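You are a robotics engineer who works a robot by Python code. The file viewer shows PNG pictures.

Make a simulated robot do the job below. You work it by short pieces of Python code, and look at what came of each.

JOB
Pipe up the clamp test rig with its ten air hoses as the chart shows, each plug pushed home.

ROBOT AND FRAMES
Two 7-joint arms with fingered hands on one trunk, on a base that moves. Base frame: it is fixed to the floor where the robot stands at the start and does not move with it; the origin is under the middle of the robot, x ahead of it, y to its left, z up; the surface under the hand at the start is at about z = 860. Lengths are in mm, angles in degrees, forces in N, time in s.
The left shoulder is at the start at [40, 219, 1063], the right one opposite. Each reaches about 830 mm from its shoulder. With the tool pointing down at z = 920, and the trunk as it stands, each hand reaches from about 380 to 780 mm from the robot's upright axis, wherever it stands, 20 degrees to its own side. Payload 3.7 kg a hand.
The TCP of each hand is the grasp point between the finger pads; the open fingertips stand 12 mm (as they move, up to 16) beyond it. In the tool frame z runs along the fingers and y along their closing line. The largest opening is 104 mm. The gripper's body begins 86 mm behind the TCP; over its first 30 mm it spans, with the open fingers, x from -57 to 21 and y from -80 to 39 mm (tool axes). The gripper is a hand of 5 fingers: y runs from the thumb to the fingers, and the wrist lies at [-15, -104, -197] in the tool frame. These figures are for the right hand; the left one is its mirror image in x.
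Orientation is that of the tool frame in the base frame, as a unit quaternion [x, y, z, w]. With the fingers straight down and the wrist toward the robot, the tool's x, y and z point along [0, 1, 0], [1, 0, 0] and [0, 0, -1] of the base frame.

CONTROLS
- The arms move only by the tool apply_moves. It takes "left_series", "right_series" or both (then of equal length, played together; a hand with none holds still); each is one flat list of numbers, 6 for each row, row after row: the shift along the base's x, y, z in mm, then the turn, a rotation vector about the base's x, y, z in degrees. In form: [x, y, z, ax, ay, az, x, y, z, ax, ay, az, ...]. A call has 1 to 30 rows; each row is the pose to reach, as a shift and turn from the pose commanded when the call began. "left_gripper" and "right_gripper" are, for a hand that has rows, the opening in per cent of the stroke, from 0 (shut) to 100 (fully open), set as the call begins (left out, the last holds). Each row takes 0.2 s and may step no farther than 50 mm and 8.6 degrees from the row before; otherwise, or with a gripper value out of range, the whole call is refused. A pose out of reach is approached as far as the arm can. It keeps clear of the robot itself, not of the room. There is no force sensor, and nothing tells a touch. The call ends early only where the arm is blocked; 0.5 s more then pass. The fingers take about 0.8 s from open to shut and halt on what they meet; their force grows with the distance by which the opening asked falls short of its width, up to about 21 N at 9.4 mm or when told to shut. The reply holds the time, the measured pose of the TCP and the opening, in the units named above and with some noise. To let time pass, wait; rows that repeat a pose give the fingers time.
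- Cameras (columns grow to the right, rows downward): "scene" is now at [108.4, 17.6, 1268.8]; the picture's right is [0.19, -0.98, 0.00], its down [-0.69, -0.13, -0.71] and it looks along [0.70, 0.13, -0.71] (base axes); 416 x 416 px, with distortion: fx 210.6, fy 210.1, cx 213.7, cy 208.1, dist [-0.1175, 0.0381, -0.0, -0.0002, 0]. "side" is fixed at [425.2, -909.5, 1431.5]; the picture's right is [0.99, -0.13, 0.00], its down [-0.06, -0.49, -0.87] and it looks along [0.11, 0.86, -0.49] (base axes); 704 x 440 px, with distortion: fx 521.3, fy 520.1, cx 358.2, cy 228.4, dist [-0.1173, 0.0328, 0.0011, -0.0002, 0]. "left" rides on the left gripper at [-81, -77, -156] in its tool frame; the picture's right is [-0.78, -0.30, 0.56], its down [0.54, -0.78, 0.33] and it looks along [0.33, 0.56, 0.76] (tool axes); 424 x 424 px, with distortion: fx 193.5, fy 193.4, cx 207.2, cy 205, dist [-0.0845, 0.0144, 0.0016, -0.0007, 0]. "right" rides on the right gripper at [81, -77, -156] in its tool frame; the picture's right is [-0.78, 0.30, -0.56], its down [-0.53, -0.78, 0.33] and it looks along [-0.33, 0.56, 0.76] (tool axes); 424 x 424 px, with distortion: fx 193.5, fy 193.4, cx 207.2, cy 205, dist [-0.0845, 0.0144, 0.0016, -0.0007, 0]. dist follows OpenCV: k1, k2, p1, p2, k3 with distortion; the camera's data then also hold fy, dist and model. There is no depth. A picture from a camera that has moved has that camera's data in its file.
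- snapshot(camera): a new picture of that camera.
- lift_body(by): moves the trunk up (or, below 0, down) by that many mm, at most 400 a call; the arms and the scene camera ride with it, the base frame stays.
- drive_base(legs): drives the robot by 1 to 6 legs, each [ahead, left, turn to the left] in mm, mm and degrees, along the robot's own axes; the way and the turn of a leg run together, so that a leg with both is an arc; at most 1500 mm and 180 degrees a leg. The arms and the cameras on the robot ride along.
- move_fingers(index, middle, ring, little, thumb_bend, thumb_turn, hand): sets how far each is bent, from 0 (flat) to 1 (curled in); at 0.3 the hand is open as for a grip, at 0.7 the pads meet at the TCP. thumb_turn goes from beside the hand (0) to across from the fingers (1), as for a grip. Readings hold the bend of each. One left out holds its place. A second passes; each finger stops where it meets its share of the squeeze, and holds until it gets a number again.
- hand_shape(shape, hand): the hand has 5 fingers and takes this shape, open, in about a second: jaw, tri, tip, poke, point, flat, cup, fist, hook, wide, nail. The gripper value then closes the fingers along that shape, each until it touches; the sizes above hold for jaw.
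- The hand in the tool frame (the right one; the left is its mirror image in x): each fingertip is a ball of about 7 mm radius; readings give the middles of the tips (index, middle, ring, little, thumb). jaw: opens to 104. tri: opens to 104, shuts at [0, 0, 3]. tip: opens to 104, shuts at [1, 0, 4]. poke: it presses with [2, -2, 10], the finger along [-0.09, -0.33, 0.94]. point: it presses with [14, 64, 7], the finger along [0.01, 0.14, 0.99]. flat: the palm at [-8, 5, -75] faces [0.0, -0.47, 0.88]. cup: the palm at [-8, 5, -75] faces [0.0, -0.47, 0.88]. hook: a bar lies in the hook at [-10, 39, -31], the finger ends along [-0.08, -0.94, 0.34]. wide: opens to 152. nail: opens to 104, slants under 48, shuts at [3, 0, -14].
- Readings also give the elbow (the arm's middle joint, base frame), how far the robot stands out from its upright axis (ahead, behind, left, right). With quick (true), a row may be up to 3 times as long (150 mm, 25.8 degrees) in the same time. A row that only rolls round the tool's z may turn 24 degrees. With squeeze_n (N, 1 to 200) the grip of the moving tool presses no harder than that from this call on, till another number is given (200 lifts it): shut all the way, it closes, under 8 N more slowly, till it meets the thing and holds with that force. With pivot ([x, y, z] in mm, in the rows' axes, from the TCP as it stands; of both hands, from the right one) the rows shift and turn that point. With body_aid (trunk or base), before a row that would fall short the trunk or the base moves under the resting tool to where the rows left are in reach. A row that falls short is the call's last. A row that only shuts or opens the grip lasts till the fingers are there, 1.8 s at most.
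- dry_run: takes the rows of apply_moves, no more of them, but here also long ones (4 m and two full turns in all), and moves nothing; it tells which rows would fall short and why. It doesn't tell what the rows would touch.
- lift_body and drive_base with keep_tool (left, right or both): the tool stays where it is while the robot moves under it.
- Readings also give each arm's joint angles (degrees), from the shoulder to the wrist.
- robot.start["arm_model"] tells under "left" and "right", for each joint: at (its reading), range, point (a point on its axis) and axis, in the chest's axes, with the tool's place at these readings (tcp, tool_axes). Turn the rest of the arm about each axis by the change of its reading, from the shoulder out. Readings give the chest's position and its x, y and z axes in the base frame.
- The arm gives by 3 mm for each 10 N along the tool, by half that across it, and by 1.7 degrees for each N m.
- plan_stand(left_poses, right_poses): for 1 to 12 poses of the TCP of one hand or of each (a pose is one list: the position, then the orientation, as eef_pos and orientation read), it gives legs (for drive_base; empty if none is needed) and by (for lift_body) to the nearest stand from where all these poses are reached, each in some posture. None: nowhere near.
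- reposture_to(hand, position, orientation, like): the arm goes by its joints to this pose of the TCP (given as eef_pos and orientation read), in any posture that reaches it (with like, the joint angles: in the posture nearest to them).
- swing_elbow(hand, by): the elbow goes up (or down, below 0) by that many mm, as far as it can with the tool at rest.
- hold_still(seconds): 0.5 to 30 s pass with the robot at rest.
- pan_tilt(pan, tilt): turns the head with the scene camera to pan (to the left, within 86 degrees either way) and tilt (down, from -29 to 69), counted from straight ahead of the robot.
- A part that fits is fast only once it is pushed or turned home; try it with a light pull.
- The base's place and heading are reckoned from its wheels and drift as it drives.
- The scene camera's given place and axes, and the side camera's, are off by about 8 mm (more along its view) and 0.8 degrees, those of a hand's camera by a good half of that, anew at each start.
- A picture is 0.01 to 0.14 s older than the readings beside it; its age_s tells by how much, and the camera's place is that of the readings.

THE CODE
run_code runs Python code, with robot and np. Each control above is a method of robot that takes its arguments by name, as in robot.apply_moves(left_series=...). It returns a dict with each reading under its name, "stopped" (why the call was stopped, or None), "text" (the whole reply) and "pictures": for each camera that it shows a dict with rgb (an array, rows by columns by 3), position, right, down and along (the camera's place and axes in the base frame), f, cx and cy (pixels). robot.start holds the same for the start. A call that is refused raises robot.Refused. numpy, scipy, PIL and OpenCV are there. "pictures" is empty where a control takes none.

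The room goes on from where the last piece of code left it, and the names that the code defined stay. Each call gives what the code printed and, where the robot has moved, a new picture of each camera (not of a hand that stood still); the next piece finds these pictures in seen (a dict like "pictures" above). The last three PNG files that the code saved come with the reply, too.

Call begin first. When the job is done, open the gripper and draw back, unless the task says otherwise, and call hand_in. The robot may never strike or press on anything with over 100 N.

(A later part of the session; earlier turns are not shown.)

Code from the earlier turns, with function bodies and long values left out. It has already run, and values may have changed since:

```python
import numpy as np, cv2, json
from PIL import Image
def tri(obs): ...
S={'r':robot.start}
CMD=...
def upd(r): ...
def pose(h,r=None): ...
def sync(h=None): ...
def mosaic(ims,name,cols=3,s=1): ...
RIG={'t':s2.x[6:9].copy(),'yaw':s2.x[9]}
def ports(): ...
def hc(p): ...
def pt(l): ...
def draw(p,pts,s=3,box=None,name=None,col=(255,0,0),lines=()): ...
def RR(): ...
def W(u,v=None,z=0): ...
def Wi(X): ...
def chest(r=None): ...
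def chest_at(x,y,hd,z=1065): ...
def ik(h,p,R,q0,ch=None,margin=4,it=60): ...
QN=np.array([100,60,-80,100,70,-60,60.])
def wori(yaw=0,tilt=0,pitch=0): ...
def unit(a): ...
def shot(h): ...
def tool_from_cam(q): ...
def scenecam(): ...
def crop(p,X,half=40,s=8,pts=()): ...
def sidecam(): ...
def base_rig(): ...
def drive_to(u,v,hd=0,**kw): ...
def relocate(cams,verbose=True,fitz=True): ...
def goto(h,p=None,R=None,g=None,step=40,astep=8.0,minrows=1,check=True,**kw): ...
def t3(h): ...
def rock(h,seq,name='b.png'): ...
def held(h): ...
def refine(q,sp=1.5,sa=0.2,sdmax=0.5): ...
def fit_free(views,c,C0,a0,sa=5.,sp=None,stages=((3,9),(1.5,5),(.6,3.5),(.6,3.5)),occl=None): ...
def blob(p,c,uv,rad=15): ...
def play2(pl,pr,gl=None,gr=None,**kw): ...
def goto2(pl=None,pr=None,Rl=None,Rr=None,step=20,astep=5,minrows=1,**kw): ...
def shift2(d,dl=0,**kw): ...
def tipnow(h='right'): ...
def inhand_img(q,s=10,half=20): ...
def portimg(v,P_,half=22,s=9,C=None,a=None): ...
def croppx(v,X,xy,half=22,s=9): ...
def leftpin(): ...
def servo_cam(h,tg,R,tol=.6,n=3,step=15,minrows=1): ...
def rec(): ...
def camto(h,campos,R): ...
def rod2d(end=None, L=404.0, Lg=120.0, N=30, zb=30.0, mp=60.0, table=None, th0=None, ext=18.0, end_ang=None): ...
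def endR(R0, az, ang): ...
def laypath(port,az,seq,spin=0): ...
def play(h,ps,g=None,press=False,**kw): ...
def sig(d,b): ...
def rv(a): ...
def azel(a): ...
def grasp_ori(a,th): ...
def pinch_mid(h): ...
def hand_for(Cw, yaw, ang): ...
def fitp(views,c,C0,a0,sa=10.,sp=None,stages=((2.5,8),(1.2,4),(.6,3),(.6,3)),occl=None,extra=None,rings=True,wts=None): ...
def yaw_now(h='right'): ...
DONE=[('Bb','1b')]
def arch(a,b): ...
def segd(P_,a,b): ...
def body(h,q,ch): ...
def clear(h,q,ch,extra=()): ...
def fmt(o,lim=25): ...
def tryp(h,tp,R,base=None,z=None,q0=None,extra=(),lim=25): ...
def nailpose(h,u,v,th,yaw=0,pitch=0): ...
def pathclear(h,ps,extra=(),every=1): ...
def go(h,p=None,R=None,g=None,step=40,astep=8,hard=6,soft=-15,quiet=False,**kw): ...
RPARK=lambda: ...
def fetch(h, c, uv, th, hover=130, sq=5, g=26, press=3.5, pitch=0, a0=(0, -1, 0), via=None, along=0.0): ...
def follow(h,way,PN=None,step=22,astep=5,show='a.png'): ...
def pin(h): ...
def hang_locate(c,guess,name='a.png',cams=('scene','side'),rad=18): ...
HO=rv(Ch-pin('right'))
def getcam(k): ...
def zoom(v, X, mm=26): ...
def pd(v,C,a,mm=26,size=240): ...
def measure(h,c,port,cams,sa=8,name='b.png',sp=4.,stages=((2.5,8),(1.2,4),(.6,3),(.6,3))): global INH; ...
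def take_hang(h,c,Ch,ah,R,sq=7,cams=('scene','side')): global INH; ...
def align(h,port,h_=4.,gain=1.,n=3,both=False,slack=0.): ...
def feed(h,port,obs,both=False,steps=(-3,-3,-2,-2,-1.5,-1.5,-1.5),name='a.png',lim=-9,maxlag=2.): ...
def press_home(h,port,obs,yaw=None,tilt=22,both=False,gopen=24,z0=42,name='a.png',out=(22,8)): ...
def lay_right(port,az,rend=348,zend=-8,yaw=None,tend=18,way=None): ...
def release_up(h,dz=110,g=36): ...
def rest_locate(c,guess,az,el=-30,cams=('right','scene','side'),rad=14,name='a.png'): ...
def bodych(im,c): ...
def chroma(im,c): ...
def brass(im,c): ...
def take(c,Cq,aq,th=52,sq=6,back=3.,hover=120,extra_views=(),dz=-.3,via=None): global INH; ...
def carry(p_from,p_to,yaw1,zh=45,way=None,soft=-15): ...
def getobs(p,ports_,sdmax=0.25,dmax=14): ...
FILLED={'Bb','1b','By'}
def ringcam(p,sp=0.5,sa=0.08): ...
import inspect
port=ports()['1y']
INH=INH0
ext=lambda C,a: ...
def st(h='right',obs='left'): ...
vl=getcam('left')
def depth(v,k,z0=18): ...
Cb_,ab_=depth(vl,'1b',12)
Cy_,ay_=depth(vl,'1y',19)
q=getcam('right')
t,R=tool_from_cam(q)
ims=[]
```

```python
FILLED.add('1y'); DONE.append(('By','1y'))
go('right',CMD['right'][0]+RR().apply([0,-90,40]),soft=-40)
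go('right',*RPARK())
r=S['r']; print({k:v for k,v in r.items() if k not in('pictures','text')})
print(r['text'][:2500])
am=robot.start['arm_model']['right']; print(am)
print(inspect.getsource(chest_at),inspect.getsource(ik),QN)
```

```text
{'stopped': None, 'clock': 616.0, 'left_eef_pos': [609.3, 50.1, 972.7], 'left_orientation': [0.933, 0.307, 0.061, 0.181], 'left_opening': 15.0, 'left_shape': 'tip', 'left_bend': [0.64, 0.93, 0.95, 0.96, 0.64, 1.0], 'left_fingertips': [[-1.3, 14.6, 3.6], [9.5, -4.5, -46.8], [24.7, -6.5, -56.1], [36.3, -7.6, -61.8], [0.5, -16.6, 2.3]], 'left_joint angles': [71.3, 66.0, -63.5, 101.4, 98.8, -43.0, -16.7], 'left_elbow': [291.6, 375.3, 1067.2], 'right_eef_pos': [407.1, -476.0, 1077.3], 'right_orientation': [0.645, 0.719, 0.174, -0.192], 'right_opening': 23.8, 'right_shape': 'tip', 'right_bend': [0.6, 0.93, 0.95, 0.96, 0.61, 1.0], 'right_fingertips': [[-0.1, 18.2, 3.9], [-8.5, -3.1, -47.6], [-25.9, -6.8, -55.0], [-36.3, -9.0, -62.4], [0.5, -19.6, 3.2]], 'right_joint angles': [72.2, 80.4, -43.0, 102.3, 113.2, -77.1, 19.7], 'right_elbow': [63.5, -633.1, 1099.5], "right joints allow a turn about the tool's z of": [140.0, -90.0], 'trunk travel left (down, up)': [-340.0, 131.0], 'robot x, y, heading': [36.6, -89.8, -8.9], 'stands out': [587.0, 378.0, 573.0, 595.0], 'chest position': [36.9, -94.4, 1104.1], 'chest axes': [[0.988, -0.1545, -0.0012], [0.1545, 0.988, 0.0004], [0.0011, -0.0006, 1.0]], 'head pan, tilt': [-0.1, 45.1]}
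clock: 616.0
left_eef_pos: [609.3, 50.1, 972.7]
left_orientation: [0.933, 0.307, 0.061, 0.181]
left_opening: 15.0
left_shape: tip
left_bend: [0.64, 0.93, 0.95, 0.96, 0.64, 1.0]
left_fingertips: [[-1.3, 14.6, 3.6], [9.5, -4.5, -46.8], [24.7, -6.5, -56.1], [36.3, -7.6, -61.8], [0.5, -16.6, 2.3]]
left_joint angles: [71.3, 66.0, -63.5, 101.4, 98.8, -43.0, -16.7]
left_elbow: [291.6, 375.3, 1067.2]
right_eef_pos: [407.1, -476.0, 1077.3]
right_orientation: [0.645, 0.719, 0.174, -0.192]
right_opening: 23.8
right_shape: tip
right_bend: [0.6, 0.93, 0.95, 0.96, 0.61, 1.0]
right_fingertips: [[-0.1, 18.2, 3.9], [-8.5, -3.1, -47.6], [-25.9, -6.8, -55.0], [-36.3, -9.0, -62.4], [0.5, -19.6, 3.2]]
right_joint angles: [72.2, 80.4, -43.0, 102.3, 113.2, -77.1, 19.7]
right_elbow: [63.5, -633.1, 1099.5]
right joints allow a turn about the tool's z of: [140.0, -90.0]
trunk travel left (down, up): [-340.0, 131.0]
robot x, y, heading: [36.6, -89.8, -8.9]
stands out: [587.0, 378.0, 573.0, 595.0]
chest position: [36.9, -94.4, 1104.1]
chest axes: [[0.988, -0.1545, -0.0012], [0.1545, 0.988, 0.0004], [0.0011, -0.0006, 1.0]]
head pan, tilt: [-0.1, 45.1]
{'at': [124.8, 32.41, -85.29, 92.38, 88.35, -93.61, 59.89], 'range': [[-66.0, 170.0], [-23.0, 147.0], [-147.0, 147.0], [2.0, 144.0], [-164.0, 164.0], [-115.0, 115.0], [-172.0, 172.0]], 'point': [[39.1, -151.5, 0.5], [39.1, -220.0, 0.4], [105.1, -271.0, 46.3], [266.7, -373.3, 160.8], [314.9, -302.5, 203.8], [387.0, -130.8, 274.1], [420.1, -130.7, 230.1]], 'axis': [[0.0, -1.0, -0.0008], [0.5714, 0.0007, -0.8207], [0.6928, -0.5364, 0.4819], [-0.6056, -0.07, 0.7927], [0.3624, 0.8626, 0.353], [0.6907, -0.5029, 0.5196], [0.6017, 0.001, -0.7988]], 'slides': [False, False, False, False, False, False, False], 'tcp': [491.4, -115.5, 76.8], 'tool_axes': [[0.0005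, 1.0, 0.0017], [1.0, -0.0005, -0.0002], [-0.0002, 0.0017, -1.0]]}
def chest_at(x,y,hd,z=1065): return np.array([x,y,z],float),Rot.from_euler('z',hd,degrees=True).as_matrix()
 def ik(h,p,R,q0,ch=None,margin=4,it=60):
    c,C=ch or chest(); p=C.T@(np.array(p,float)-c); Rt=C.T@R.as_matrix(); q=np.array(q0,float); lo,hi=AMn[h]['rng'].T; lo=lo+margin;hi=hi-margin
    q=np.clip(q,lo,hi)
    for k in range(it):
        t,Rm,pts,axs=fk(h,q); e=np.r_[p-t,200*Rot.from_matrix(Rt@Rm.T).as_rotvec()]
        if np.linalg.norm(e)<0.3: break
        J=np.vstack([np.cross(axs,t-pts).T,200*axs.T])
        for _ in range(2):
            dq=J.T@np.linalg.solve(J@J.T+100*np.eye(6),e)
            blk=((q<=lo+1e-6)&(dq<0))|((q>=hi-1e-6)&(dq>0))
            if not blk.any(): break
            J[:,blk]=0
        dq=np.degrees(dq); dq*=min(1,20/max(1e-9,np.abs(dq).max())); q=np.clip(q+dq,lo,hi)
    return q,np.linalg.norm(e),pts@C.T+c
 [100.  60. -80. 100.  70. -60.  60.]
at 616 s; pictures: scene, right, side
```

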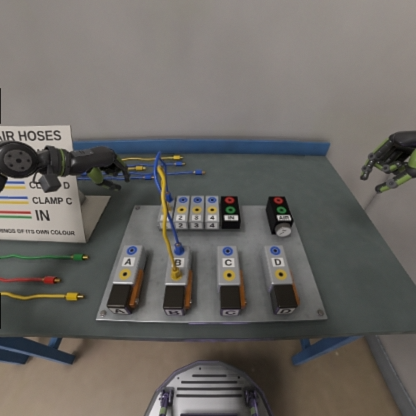

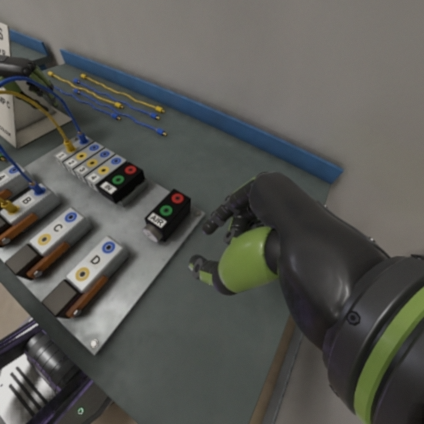

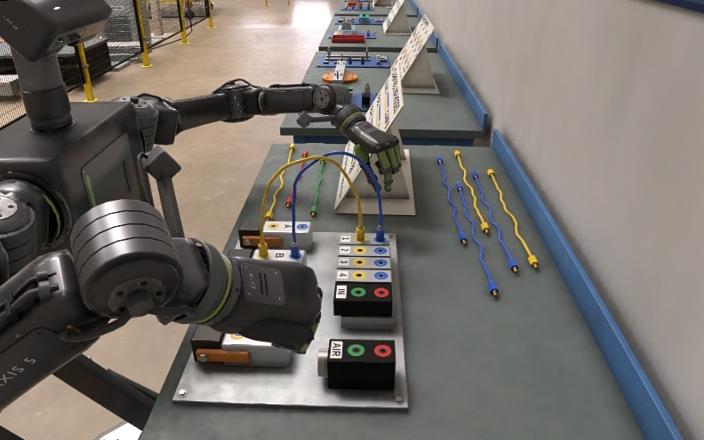

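```python
print('Y3 right')
for base,z in [((-470,50,0),1104),((-420,50,0),1200),((-400,50,0),1235),((-470,0,20),1150),((-450,0,20),1200),((-470,-30,30),1200),((-470,-100,30),1200),((-450,50,30),1230)]:
    print(base,z,[ (th,tryp('right',*nailpose('right',311,18,th),base=base,z=z,lim=40)) for th in (0,20)])
print('B3 right')
for base,z in [((-470,50,0),1104),((-440,50,0),1200),((-470,0,20),1150),((-470,-50,20),1200),((-470,-30,30),1200)]:
    print(base,z,[ (th,tryp('right',*nailpose('right',266,3,th),base=base,z=z,lim=40,extra=[('Ay','2y')])) for th in (0,20)])
EA=[('Ay','2y'),('Ab','2b')]
print('left Y2,B1 after A')
for nm,uv in(('Y2',(239,157)),('B1',(181,105))):
  for base,z in [((-470,-150,0),1200),((-470,-100,0),1235),((-440,-100,0),1235),((-470,-60,-20),1235),((-470,-150,-20),1235)]:
    print(nm,base,z,[ (th,tryp('left',*nailpose('left',*uv,th),base=base,z=z,lim=40,extra=EA,q0=QN)) for th in (0,12,24)])
```

```text
Y3 right
(-470, 50, 0) 1104 [(0, 'short53 Bb1b:upper-4 table:thumb4 By1y:upper10 j4=6'), (20, 'short44 table:knuck2 j4=26')]
(-420, 50, 0) 1200 [(0, 'short19 Bb1b:upper-18 By1y:upper-4 table:knuck11 j4=6'), (20, 'short10 Bb1b:upper6 table:knuck18 By1y:upper20 j4=6')]
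(-400, 50, 0) 1235 [(0, 'short10 table:thumb24 Bb1b:upper30 j4=14'), (20, 'short3 table:knuck12 Bb1b:upper40 j4=8')]
(-470, 0, 20) 1150 [(0, 'table:thumb24 j4=22'), (20, 'table:knuck11 j4=36')]
(-450, 0, 20) 1200 [(0, 'table:thumb24 j4=30'), (20, 'table:knuck11 j4=40')]
(-470, -30, 30) 1200 [(0, 'table:thumb24 j4=37'), (20, 'table:knuck11 j4=46')]
(-470, -100, 30) 1200 [(0, 'short5 table:thumb24 j4=6'), (20, 'table:knuck11 j4=31')]
(-450, 50, 30) 1230 [(0, 'table:thumb24 j4=55'), (20, 'table:knuck11 j4=57')]
B3 right
(-470, 50, 0) 1104 [(0, 'short3 Bb1b:upper-5 Ay2y:fore1 By1y:upper9 table:thumb24 j4=7'), (20, 'table:knuck11 j4=24')]
(-440, 50, 0) 1200 [(0, 'table:thumb24 j4=25'), (20, 'table:knuck11 j4=33')]
(-470, 0, 20) 1150 [(0, 'table:thumb24 j4=55'), (20, 'table:knuck11 j4=61')]
(-470, -50, 20) 1200 [(0, 'table:thumb24 j4=39'), (20, 'table:knuck11 j4=48')]
(-470, -30, 30) 1200 [(0, 'table:thumb24 j4=61'), (20, 'table:knuck11 j4=66')]
left Y2,B1 after A
Y2 (-470, -150, 0) 1200 [(0, 'chart:fore-21 table:thumb24 j4=33'), (12, 'chart:fore5 table:thumb23 j4=37'), (24, 'table:thumb22 chart:fore32 j4=38')]
Y2 (-470, -100, 0) 1235 [(0, 'chart:fore-24 table:thumb24 j4=30'), (12, 'chart:fore2 table:thumb23 j4=32'), (24, 'table:thumb22 chart:fore32 j4=29')]
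Y2 (-440, -100, 0) 1235 [(0, 'chart:fore-35 table:thumb24 j4=49'), (12, 'chart:fore-18 table:thumb23 j4=50'), (24, 'chart:fore9 table:thumb22 j4=49')]
Y2 (-470, -60, -20) 1235 [(0, 'chart:fore-41 table:thumb24 j4=67'), (12, 'chart:fore-39 table:thumb24 j4=68'), (24, 'chart:fore-17 table:thumb22 j4=66')]
Y2 (-470, -150, -20) 1235 [(0, 'chart:fore-42 table:thumb24 j4=61'), (12, 'chart:fore-16 table:thumb23 j4=64'), (24, 'chart:fore8 table:thumb22 j4=65')]
B1 (-470, -150, 0) 1200 [(0, 'chart:fore5 table:thumb24 j4=66'), (12, 'table:thumb23 chart:fore31 j4=67'), (24, 'table:thumb22 j4=66')]
B1 (-470, -100, 0) 1235 [(0, 'chart:fore-1 table:thumb24 j4=62'), (12, 'table:thumb24 chart:fore26 j4=62'), (24, 'table:thumb22 j4=59')]
B1 (-440, -100, 0) 1235 [(0, 'chart:fore-10 table:thumb24 j4=73'), (12, 'chart:fore15 table:thumb24 j4=72'), (24, 'table:thumb22 chart:fore36 j4=70')]
B1 (-470, -60, -20) 1235 [(0, 'chart:fore-19 table:thumb24 j4=85'), (12, 'chart:fore1 table:thumb23 j4=85'), (24, 'chart:fore17 table:thumb22 j4=82')]
B1 (-470, -150, -20) 1235 [(0, 'chart:fore-2 table:thumb24 j4=83'), (12, 'chart:fore22 table:thumb23 j4=85'), (24, 'table:thumb22 j4=84')]
at 616 s; pictures: none, as the robot has not moved
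```

```python
vd=getcam('side'); vs=getcam('scene')
def railpts(u,z): return [W(u,v,z) for v in np.linspace(-300,300,13)]
a=draw(vd,railpts(355,-65)+railpts(355,-25)+railpts(355,-5),4,(440,130,680,370))
b=draw(vs,railpts(355,-65)+railpts(355,-25)+railpts(355,-5),8,(120,120,240,200))
Image.fromarray(a).save('a.png'); Image.fromarray(b).save('b.png')
```

```text
at 616 s; pictures: a.png, b.png
```

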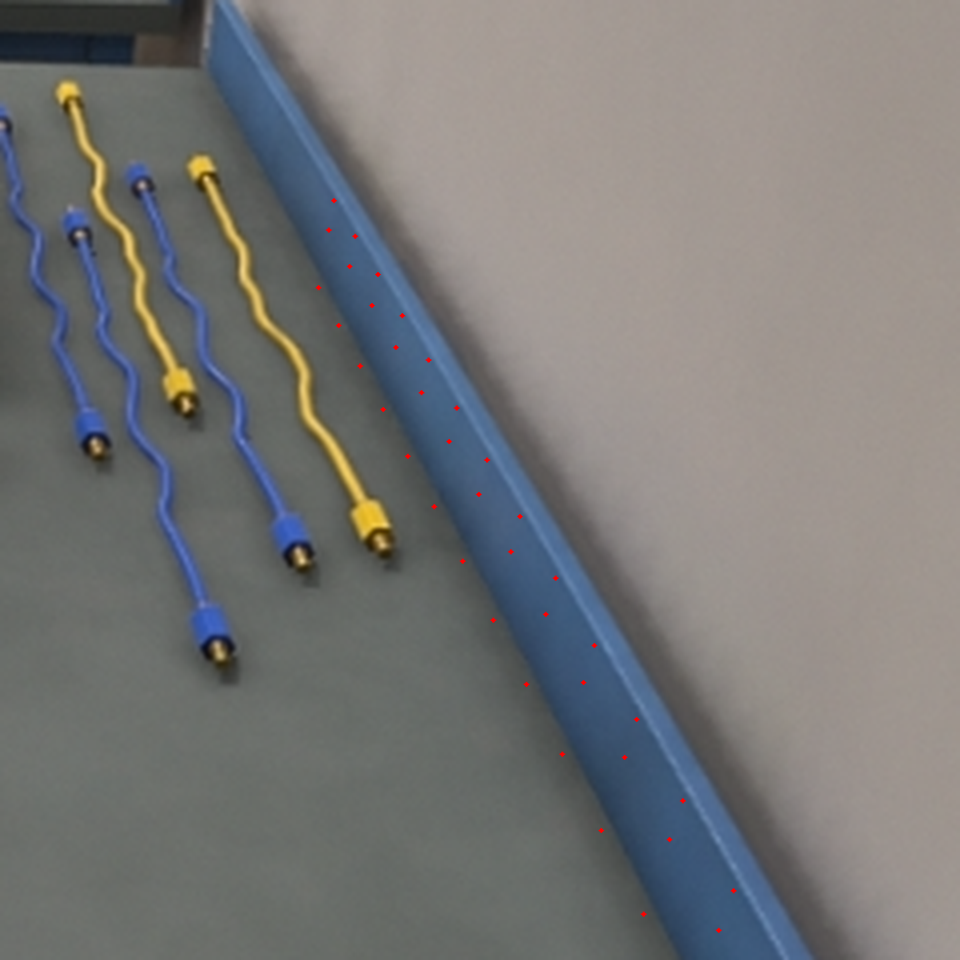

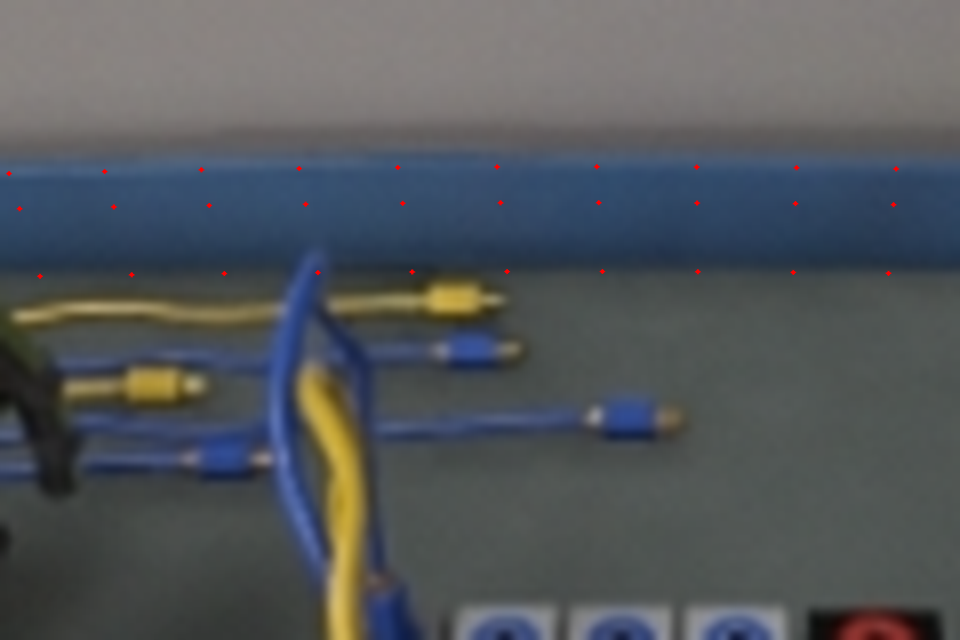

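```python
go('right',W(-20,-450,120),wori(0,15))
r=upd(robot.hand_shape(shape='nail',hand='right')); sync('right')
goto('right',g=26,minrows=5); print(t3('right'))
vd=getcam('side'); t,R=pose('right')
pts=[t+R.apply([0,y,z]) for y in(-40,0,40,50) for z in (-14,-40,-66)]
Image.fromarray(crop(vd,t+R.apply([0,0,-50]),85,6,pts)).save('a.png')
```

```text
op 27.1 i [  2.   20.6 -13.7] m [ -9.6  -3.9 -47.6] t [  1.9 -20.9 -14.3]
at 621 s; pictures: scene, right, side, a.png
```

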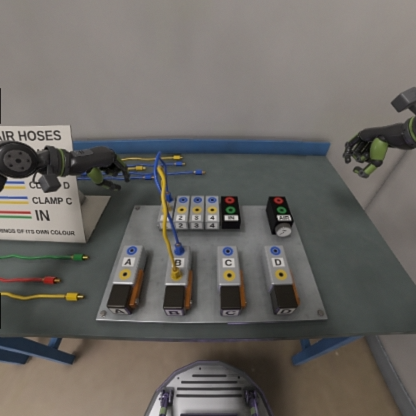

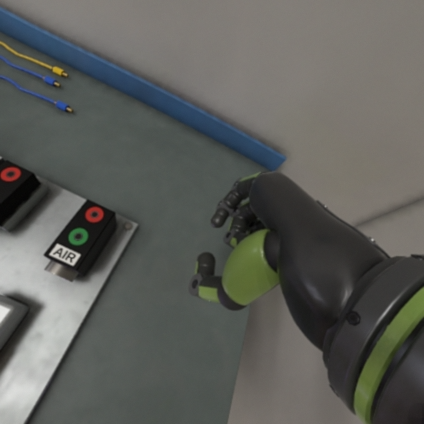

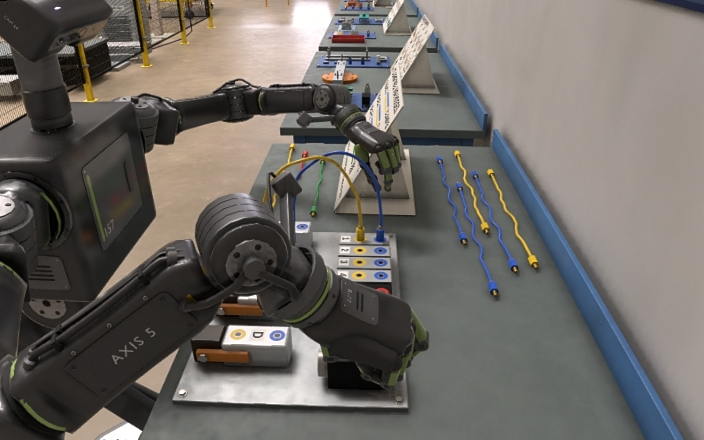

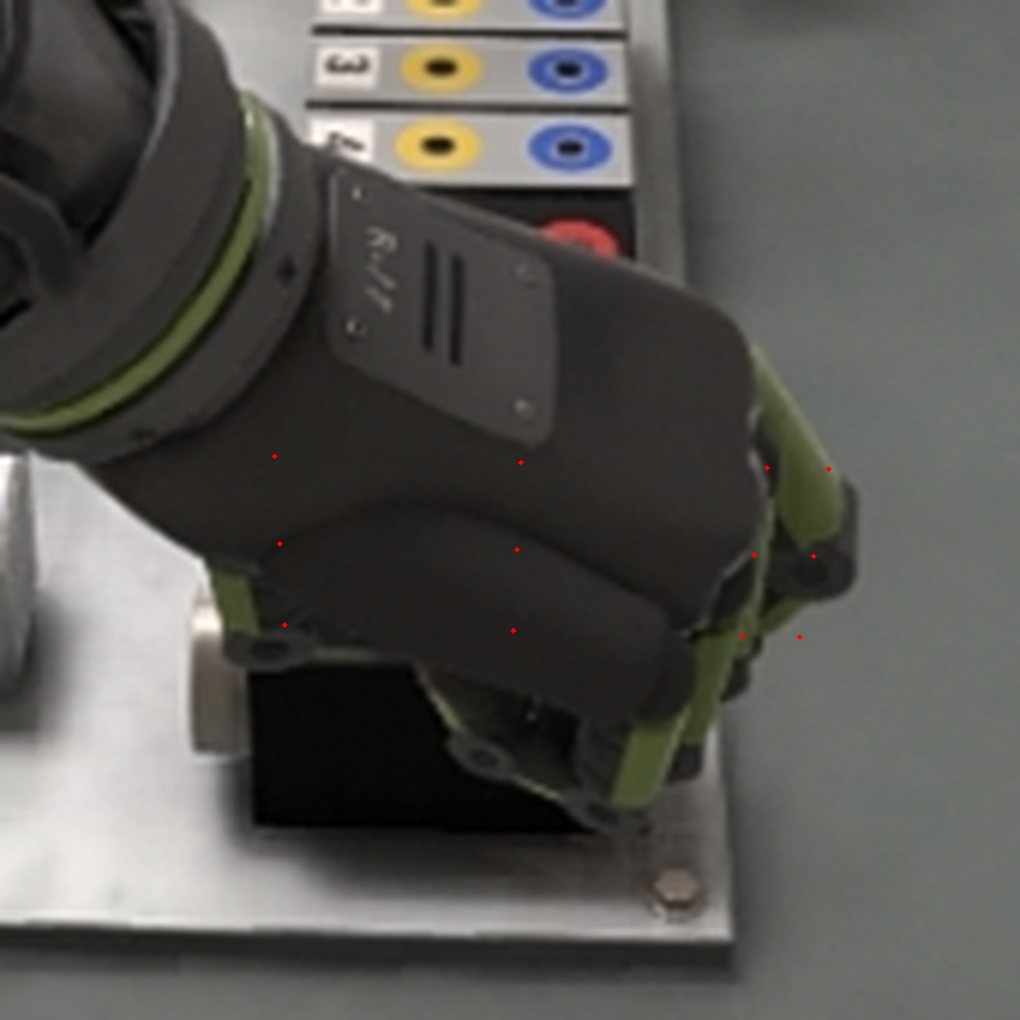

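```python
ED=EA+[('Dy','3y'),('Db','3b')]
for nm,uv,ex in(('B2',(211,-75),ED+[('Cy','4y')]),('Y3',(270,18),ED)):
  for base,z in [((-470,0,0),1235),((-470,-100,0),1235),((-470,0,20),1235),((-470,-100,20),1235),((-470,-150,30),1235),((-470,-200,30),1235)]:
    print(nm,base,z,[ (th,tryp('right',*nailpose('right',*uv,th),base=base,z=z,lim=40,extra=ex)) for th in (10,22)])
print('Y0 right fetch')
for base,z in [((-680,200,0),1104),((-700,100,0),1104),((-650,250,0),1150),((-700,50,0),1150),((-630,100,0),1150)]:
    print(base,z,[ (th,tryp('right',*nailpose('right',-252,190,th),base=base,z=z,lim=40)) for th in (-20,0,15)])
```

```text
B2 (-470, 0, 0) 1235 [(10, 'Db3b:fore13 table:knuck21 j4=44'), (22, 'table:knuck9 Db3b:fore21 j4=44')]
B2 (-470, -100, 0) 1235 [(10, 'Db3b:fore6 table:knuck21 Dy3y:upper37 Cy4y:fore40 j4=24'), (22, 'table:knuck9 Db3b:fore26 j4=30')]
B2 (-470, 0, 20) 1235 [(10, 'table:knuck21 j4=75'), (22, 'table:knuck10 j4=74')]
B2 (-470, -100, 20) 1235 [(10, 'table:knuck21 j4=66'), (22, 'table:knuck10 j4=68')]
B2 (-470, -150, 30) 1235 [(10, 'table:knuck21 j4=73'), (22, 'table:knuck10 j4=75')]
B2 (-470, -200, 30) 1235 [(10, 'table:knuck21 j4=65'), (22, 'table:knuck9 j4=69')]
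Y3 (-470, 0, 0) 1235 [(10, 'short49 Ab2b:fore-15 table:knuck-5 Db3b:fore5 Bb1b:fore8 Ay2y:fore8 Dy3y:fore8 By1y:fore23 j4=6'), (22, 'short41 Db3b:fore-11 Dy3y:fore-2 table:knuck2 Ab2b:fore3 Ay2y:fore23 Bb1b:fore28 j4=6')]
Y3 (-470, -100, 0) 1235 [(10, 'short93 Db3b:fore-43 Dy3y:fore-16 table:knuck-10 j4=6'), (22, 'short77 Db3b:fore-35 Dy3y:fore-25 table:knuck-18 Ab2b:fore39 j4=6')]
Y3 (-470, 0, 20) 1235 [(10, 'Db3b:upper18 table:knuck21 Dy3y:upper38 j4=43'), (22, 'table:knuck10 Db3b:upper21 j4=45')]
Y3 (-470, -100, 20) 1235 [(10, 'short6 Db3b:fore4 Dy3y:upper13 table:knuck21 Ab2b:fore35 j4=6'), (22, 'Db3b:upper0 table:knuck9 Dy3y:upper25 j4=18')]
Y3 (-470, -150, 30) 1235 [(10, 'table:knuck21 Db3b:upper21 j4=25'), (22, 'table:knuck9 j4=36')]
Y3 (-470, -200, 30) 1235 [(10, 'short19 Db3b:fore-12 table:knuck2 Dy3y:upper10 Ab2b:fore31 j4=6'), (22, 'short4 Db3b:upper7 table:knuck11 Dy3y:upper34 j4=8')]
Y0 right fetch
(-680, 200, 0) 1104 [(-20, 'table:thumb23 j4=109'), (0, 'table:thumb24 j4=118'), (15, 'table:knuck16 blk:palmB30 j4=123')]
(-700, 100, 0) 1104 [(-20, 'table:thumb23 j4=86'), (0, 'table:thumb24 j4=99'), (15, 'table:knuck16 blk:palmB30 j4=106')]
(-650, 250, 0) 1150 [(-20, 'table:thumb23 j4=119'), (0, 'table:thumb24 j4=127'), (15, 'table:knuck16 blk:palmB30 j4=130')]
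(-700, 50, 0) 1150 [(-20, 'table:thumb23 j4=71'), (0, 'table:thumb24 j4=87'), (15, 'table:knuck16 blk:palmB30 j4=95')]
(-630, 100, 0) 1150 [(-20, 'table:thumb23 j4=95'), (0, 'table:thumb24 j4=108'), (15, 'table:knuck16 blk:palmB30 j4=116')]
at 621 s; pictures: none, as the robot has not moved
```

```python
PNR=np.array([2.2,0,-14.3]); PNLn=np.array([-2.2,0,-14.3])
def tryway(h,way,base=None,z=None,extra=(),lim=30,q0=None):
    ch=chest() if base is None else chest_at(*W(base[0],base[1])[:2],RIG['yaw']+(base[2] if len(base)>2 else 0),z or chest()[0][2])
    q=np.array(QN if q0 is None else q0,float)
    for (u,v,zz,yaw,t_) in way:
        R=wori(yaw,t_); q,e,pts=ik(h,W(u,v,zz)-R.apply(PNR if h=='right' else PNLn),R,q,ch)
        print((round(u),round(v),round(zz),round(yaw),round(t_)),(f'short{e:.0f} ' if e>1 else '')+fmt(clear(h,q,ch,extra),lim),np.round(q).astype(int).tolist())
liftY0=[(-252,190,-57,0,0),(-252,185,20,0,-5),(-252,185,120,10,-25),(-250,190,230,25,-45),(-250,195,330,40,-58),(-245,190,400,50,-65),(-240,180,470,50,-65),(-225,150,520,50,-65),(-195,35,510,50,-65)]
for b in [(-660,90),(-650,40)]:
    print(b); tryway('right',liftY0,b,1120,q0=S['r']['right_joint angles'])
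    for yaw in(15,0,-15):
        R=wori(yaw,-25); print(' left at Ay',yaw,tryp('left',ports()['Ay']+[0,0,19],R,base=b,z=1120,q0=S['r']['left_joint angles'],lim=40))
    print(' left park',tryp('left',W(-330,480,180),wori(-15,-30),base=b,z=1120,lim=60))
```

```text
(-660, 90)
(-252, 190, -57, 0, 0) table:thumb24 [68, 1, -85, 104, 32, -103, 92]
(-252, 185, 20, 0, -5) clear [80, -2, -81, 103, 44, -111, 91]
(-252, 185, 120, 10, -25) clear [106, -9, -88, 93, 67, -110, 77]
(-250, 190, 230, 25, -45) clear [123, -13, -87, 86, 71, -111, 49]
(-250, 195, 330, 40, -58) clear [133, -11, -83, 84, 68, -106, 26]
(-245, 190, 400, 50, -65) clear [138, -6, -80, 82, 66, -99, 11]
(-240, 180, 470, 50, -65) clear [143, -7, -77, 69, 68, -98, -1]
(-225, 150, 520, 50, -65) clear [145, -6, -76, 60, 69, -96, -12]
(-195, 35, 510, 50, -65) clear [140, 14, -76, 78, 69, -94, -14]
 left at Ay 15 clear j4=122
 left at Ay 0 clear j4=122
 left at Ay -15 blk:knuck39 j4=118
 left park clear j4=105
(-650, 40)
(-252, 190, -57, 0, 0) table:thumb24 [69, -8, -87, 95, 32, -103, 94]
(-252, 185, 20, 0, -5) clear [80, -11, -82, 94, 43, -111, 91]
(-252, 185, 120, 10, -25) clear [107, -18, -87, 83, 67, -110, 75]
(-250, 190, 230, 25, -45) short13 clear [122, -19, -84, 79, 68, -111, 47]
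(-250, 195, 330, 40, -58) short3 clear [142, -19, -90, 73, 77, -97, 26]
(-245, 190, 400, 50, -65) clear [146, -15, -87, 72, 75, -92, 12]
(-240, 180, 470, 50, -65) clear [150, -16, -85, 57, 77, -92, -2]
(-225, 150, 520, 50, -65) clear [151, -15, -84, 47, 78, -91, -12]
(-195, 35, 510, 50, -65) clear [147, 7, -85, 72, 76, -89, -10]
 left at Ay 15 clear j4=130
 left at Ay 0 clear j4=128
 left at Ay -15 blk:knuck39 j4=123
 left park clear j4=97
at 621 s; pictures: none, as the robot has not moved
```

```python
go('left',W(-60,130,130),wori(-35,-5,10)); go('left',W(-210,190,200),wori(-15,-25))
go('right',W(-150,-400,200),wori(10,10))
drive_to(-670,130)
go('left',W(-330,500,200),wori(-15,-30))
go('right',W(-330,-100,260),wori(10,5))
relocate([scenecam(),hc(shot('right')),sidecam()])
print(base_rig(),chest()[0])
go('right',W(-300,120,230),wori(0,0))
```

```text
base [-673.2  128.    -0.1]
relocate [5, 5, 15] [ 3.4 -0.1 -0.3  0. ] 8.0
relocate [6, 5, 15] [-0. -0. -0.  0.] 10.4
(np.float64(-676.6012616421145), np.float64(128.11612907654865), np.float64(-0.08727970729761836)) [ -54.1  159.1 1103.8]
at 632 s; pictures: scene, right, left, side
```

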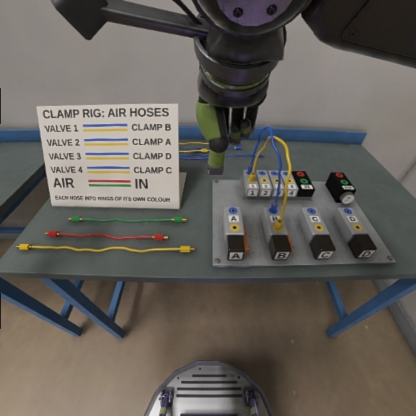

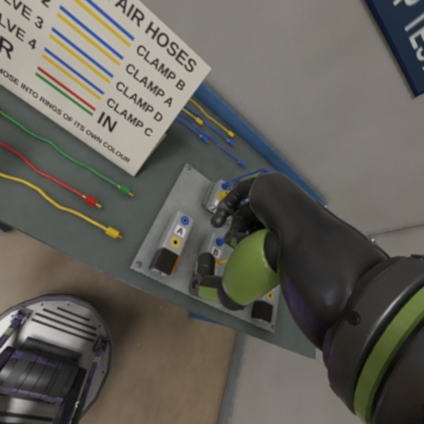

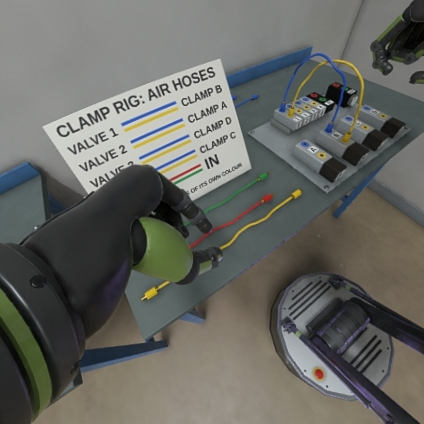

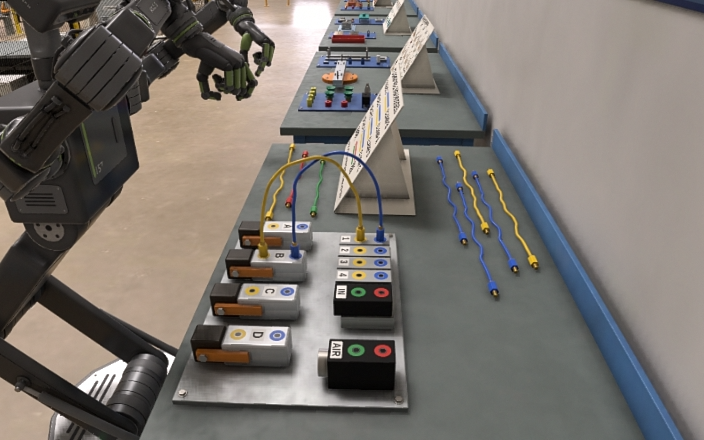

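```python
import linecache
ks=sorted([k for k in linecache.cache if k.startswith('code')],key=lambda k:int(k[4:]))
print(ks[-30:])
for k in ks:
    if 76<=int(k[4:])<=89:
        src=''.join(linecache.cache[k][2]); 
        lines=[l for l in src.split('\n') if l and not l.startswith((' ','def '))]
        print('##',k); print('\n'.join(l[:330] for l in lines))
```

```text
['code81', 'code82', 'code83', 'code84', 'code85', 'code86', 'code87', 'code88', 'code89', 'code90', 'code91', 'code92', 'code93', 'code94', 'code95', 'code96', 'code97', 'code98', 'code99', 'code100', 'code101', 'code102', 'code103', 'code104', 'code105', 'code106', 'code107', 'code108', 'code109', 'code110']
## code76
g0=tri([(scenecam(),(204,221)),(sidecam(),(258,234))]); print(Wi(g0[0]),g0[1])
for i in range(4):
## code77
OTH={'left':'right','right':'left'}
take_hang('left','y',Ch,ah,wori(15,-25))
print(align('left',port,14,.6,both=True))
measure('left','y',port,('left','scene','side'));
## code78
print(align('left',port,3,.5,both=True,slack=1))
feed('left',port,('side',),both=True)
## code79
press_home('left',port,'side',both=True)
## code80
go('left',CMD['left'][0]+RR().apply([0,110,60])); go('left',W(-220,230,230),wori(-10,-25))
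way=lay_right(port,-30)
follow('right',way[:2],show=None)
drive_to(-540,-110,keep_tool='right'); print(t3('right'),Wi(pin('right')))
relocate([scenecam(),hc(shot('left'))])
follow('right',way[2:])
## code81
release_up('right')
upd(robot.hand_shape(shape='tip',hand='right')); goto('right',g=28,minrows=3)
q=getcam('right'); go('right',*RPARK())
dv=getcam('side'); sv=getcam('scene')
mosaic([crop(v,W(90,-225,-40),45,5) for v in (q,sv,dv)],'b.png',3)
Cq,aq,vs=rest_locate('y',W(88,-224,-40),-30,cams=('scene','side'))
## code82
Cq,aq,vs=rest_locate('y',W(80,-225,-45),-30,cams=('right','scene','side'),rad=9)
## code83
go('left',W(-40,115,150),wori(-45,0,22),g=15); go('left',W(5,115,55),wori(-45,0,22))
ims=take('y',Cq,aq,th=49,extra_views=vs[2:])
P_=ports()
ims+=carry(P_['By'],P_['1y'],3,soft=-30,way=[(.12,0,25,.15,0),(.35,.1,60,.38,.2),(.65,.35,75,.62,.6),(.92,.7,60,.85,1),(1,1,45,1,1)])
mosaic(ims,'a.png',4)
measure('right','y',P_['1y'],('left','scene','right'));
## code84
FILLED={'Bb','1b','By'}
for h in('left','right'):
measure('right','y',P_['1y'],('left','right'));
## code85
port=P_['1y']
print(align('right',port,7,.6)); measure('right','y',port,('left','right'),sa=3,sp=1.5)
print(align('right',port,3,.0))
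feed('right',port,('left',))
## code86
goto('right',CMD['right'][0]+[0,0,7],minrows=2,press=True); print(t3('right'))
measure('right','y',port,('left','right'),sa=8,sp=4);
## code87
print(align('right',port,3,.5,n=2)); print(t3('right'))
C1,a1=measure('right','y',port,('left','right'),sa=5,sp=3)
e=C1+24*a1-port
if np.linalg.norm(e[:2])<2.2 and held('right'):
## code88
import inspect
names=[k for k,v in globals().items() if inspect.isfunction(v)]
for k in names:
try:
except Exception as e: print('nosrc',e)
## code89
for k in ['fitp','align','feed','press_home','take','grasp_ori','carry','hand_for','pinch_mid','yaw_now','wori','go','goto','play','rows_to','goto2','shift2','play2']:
at 632 s; pictures: none, as the robot has not moved
```

```python
print(HO)
fetch('right','y',(-252,190),13)
```

```text
[   1.    26.6 -441.2]
plug [-253.2  188.6  -57. ] (np.float64(-87.9), np.float64(0.0)) [ 1.1 -0.8 -0. ] 0.222
down [-0.5  0.1  2.7] -2.7
op 12.8 i [  4.   12.7 -13.8] m [ -9.3  -4.7 -53.4] t [  2.9 -15.3 -15.4]
op 12.6 i [  3.   11.8 -12.9] m [ -8.7  -3.2 -54.9] t [  2.9 -15.3 -15.3]
at 641 s; pictures: scene, right, side, a.png
```

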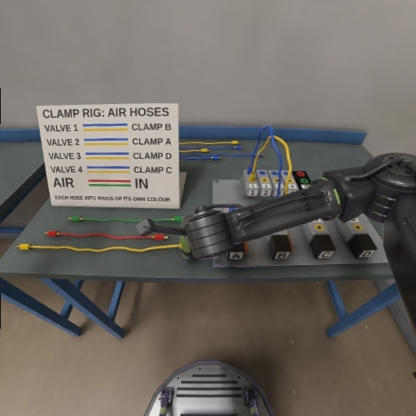

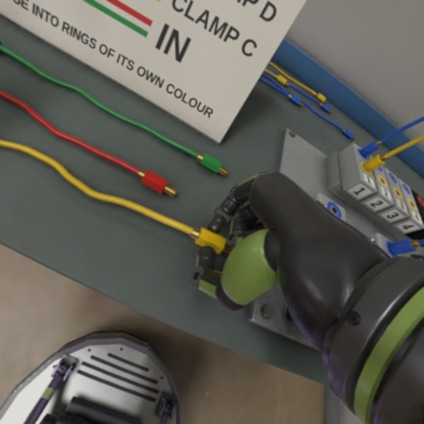

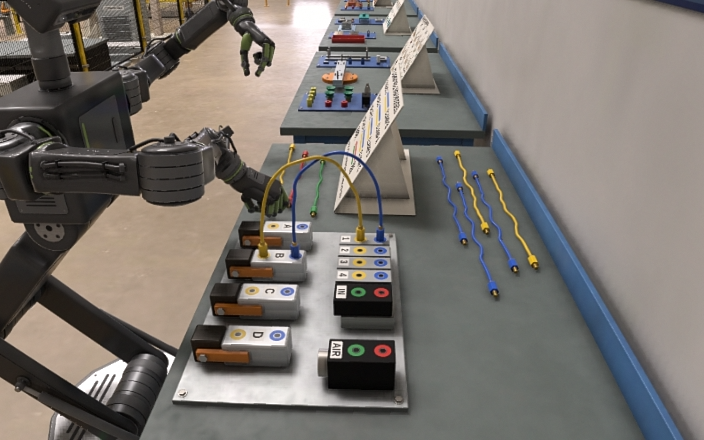

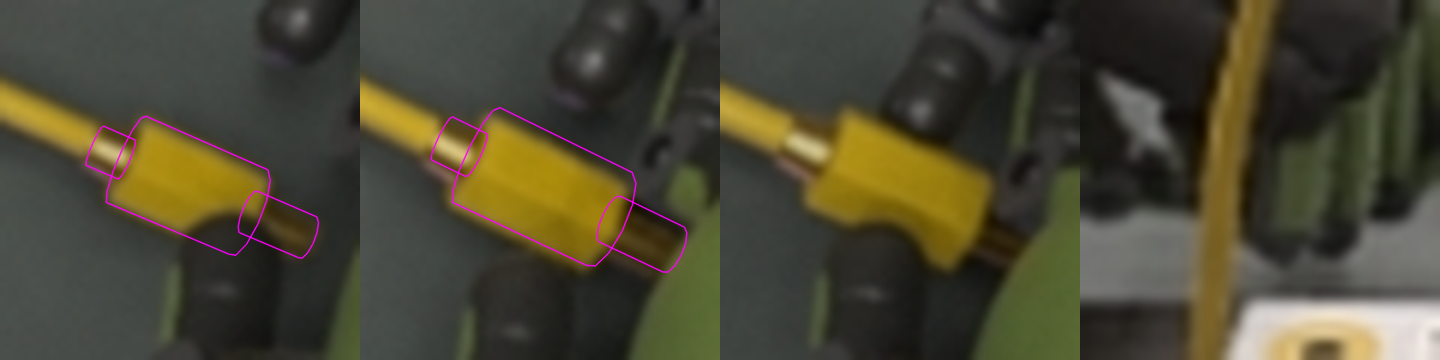

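```python
follow('right',[(-253,170,0,0,-6),(-253,150,65,0,-22),(-253,140,150,8,-36),(-253,140,250,22,-48),(-253,140,330,36,-57),(-253,140,385,45,-62)],show='a.png')
upd(robot.hold_still(seconds=1))
follow('right',[(-253,140,410,48,-64),(-250,135,450,50,-65),(-245,125,510,50,-65)],step=10,show=None)
P_=ports(); port=P_['Ay']
go('right',CMD['right'][0]+(port+[0,0,62]-RR().apply(HO)-pin('right')),step=8)
upd(robot.hold_still(seconds=10)); print(t3('right'))
```

```text
27.1 27.1 27.1 27.1 27.5 27.5 
27.8 26.9 26.9 
op 10.2 i [  3.2  11.7 -12.8] m [ -8.7  -3.  -54.6] t [  4.  -13.8 -14.8]
at 668 s; pictures: scene, right, side, a.png
```

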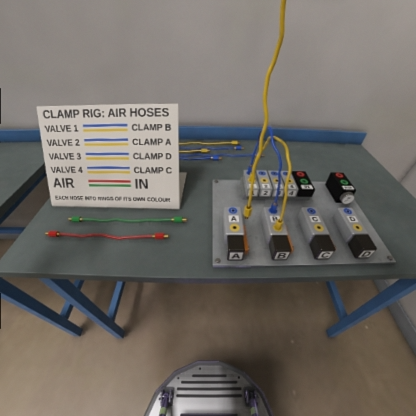

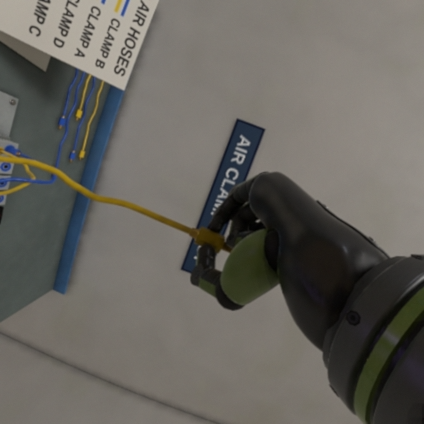

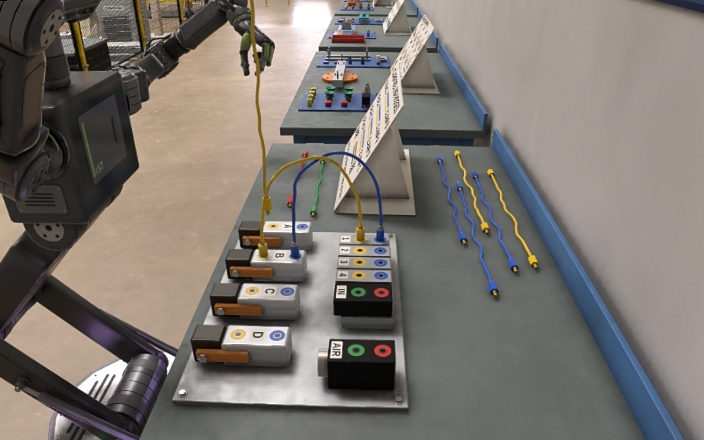

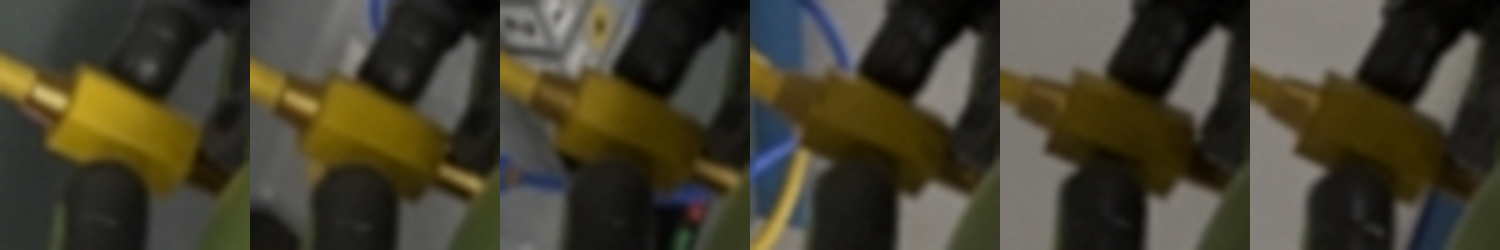

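```python
go('left',W(-250,300,160),wori(10,-25),g=30); go('left',W(-225,170,100),wori(10,-25))
upd(robot.hold_still(seconds=3))
g0=tri([(scenecam(),(247,212)),(sidecam(),(268,205))]); print(Wi(g0[0]),g0[1])
for i in range(3):
    upd(robot.hold_still(seconds=.7)); Ch,ah=hang_locate('y',g0[0],cams=('scene','side','left'),rad=8)
```

```text
[-220.1   38.7   47.5] [1.9 1.9]
hang [-222.5   37.7   52.6] [ 1.  -0.9] [2.2 2.  0.7] 0.19
hang [-222.5   37.7   52.7] [ 0.9 -0.9] [2.2 2.  0.7] 0.188
hang [-222.5   37.7   52.6] [ 1.  -0.8] [2.4 2.1 1.5] 0.189
at 677 s; pictures: scene, left, side, a.png
```

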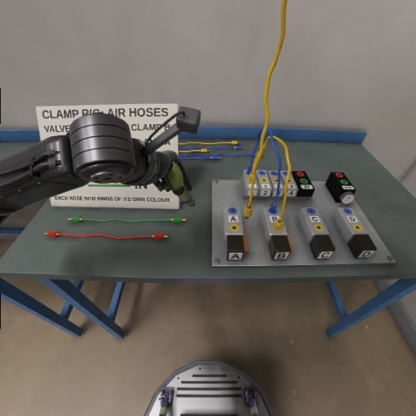

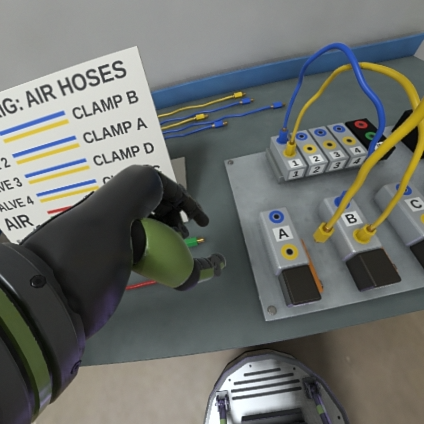

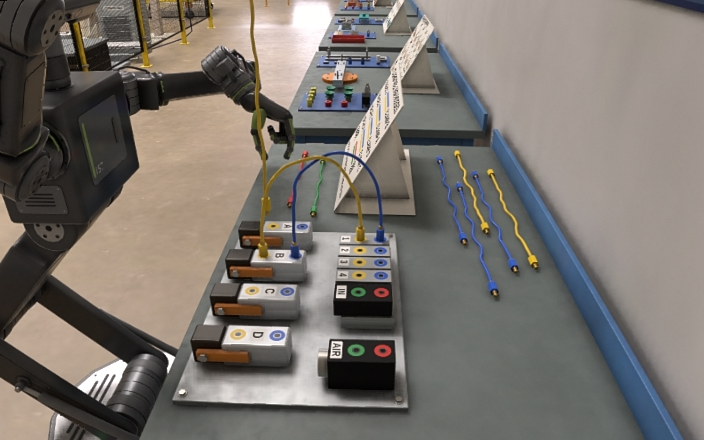

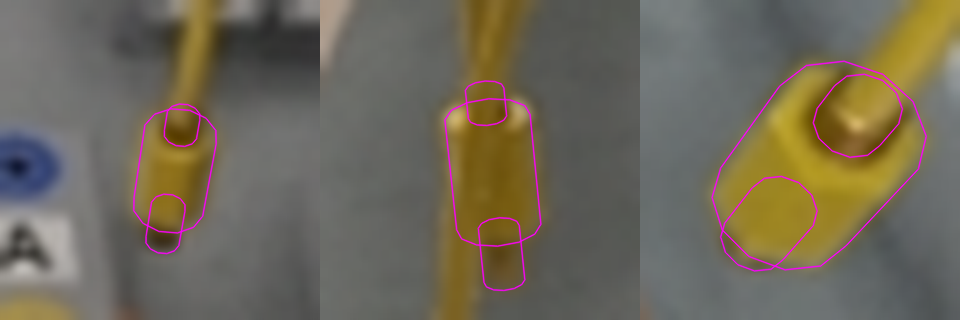

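```python
take_hang('left','y',Ch,ah,wori(10,-25))
print(align('left',port,14,.6,both=True))
measure('left','y',port,('left','scene','side'));
```

```text
plug [-223.3   36.3   52.5] [ 1.6 -1.6] 0.211
resid [-0.4  0.  -0.2]
op 12.9 i [-0.9 12.8  4.4] m [  7.9  -4.3 -54.4] t [  0.2 -13.7   2.5]
[-0.4 -0.2  0. ]
meas tip-port [-0.4  2.7 14.3] lean [-1.8  3.2] moved [0.4 1.1 0.3] INH [1.3 0.2 3. ] e 0.246 [7, 5, 14]
at 686 s; pictures: scene, right, left, side, a.png, b.png
```

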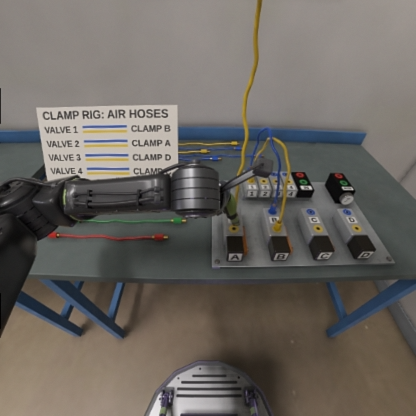

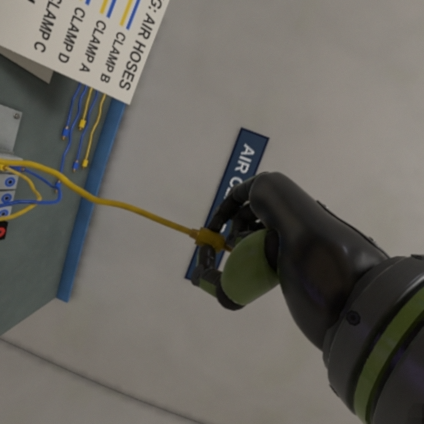

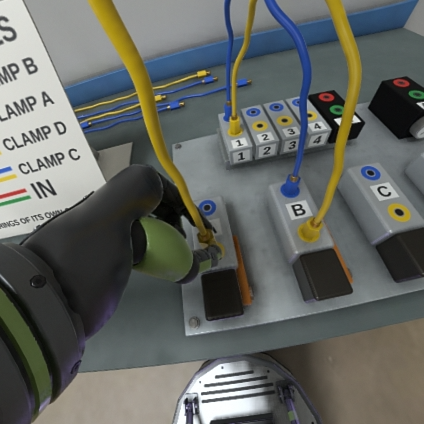

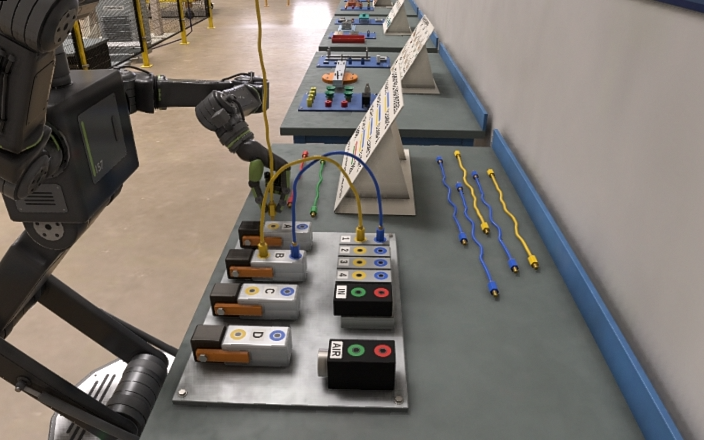

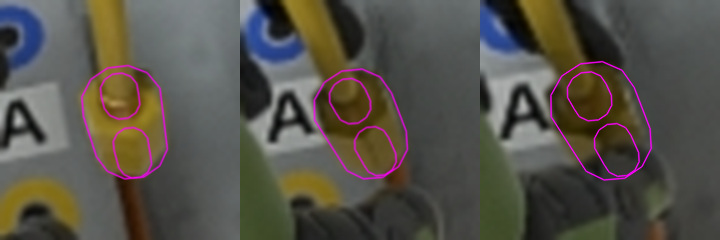

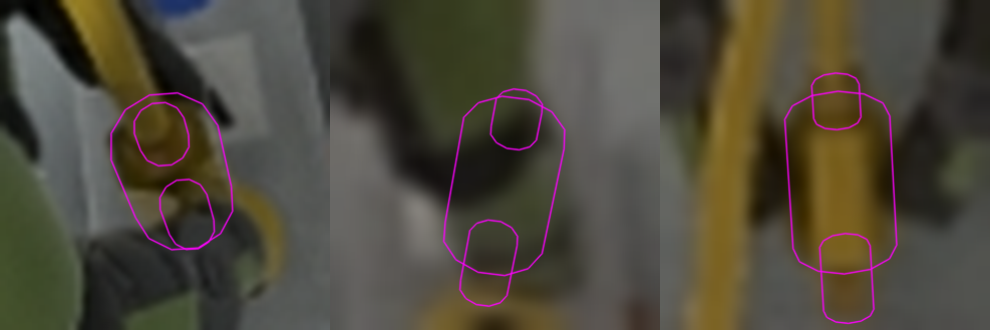

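```python
R_=pose('left')[1]
INH=(INH[0]-R_.inv().apply(RR().apply([0.4,1.1,0.3])),R_.inv().apply(RR().apply(unit([0.01,-0.01,-1]))))
C1,a1=measure('left','y',port,('left','side'),sa=2,sp=1.2,stages=((1.2,4),(.6,3),(.6,3)))
print(align('left',port,3,.5,both=True,slack=1))
if np.linalg.norm((C1+24*a1-port)[:2])<2.5: print(feed('left',port,('side',),both=True))
```

```text
meas tip-port [-0.1  2.2 14.4] lean [-0.4  2.4] moved [0.1 1.  0.4] INH [ 1.1 -0.2  2.9] e 0.108 [7, 15]
[-0.1 -0.1 -0.3]
feed: [-0.6 -0.2 -0.1] lag -0.3 d 27 | [-0.2 -0.3 -2.4] lag 0.4 d 26 | [-0.6  0.2 -4.3] lag 0.5 d 24 | [-0.2  0.  -6.4] lag 0.4 d 23 | [-0.5  0.1 -6.8] lag 1.5 d 21 | [ 0.7 -0.2 -7.5] lag 2.3 d 20
(array([ 0.6, -0.3, -7.5]), np.float64(2.314125574873515))
at 692 s; pictures: scene, right, left, side, b.png, a.png
```

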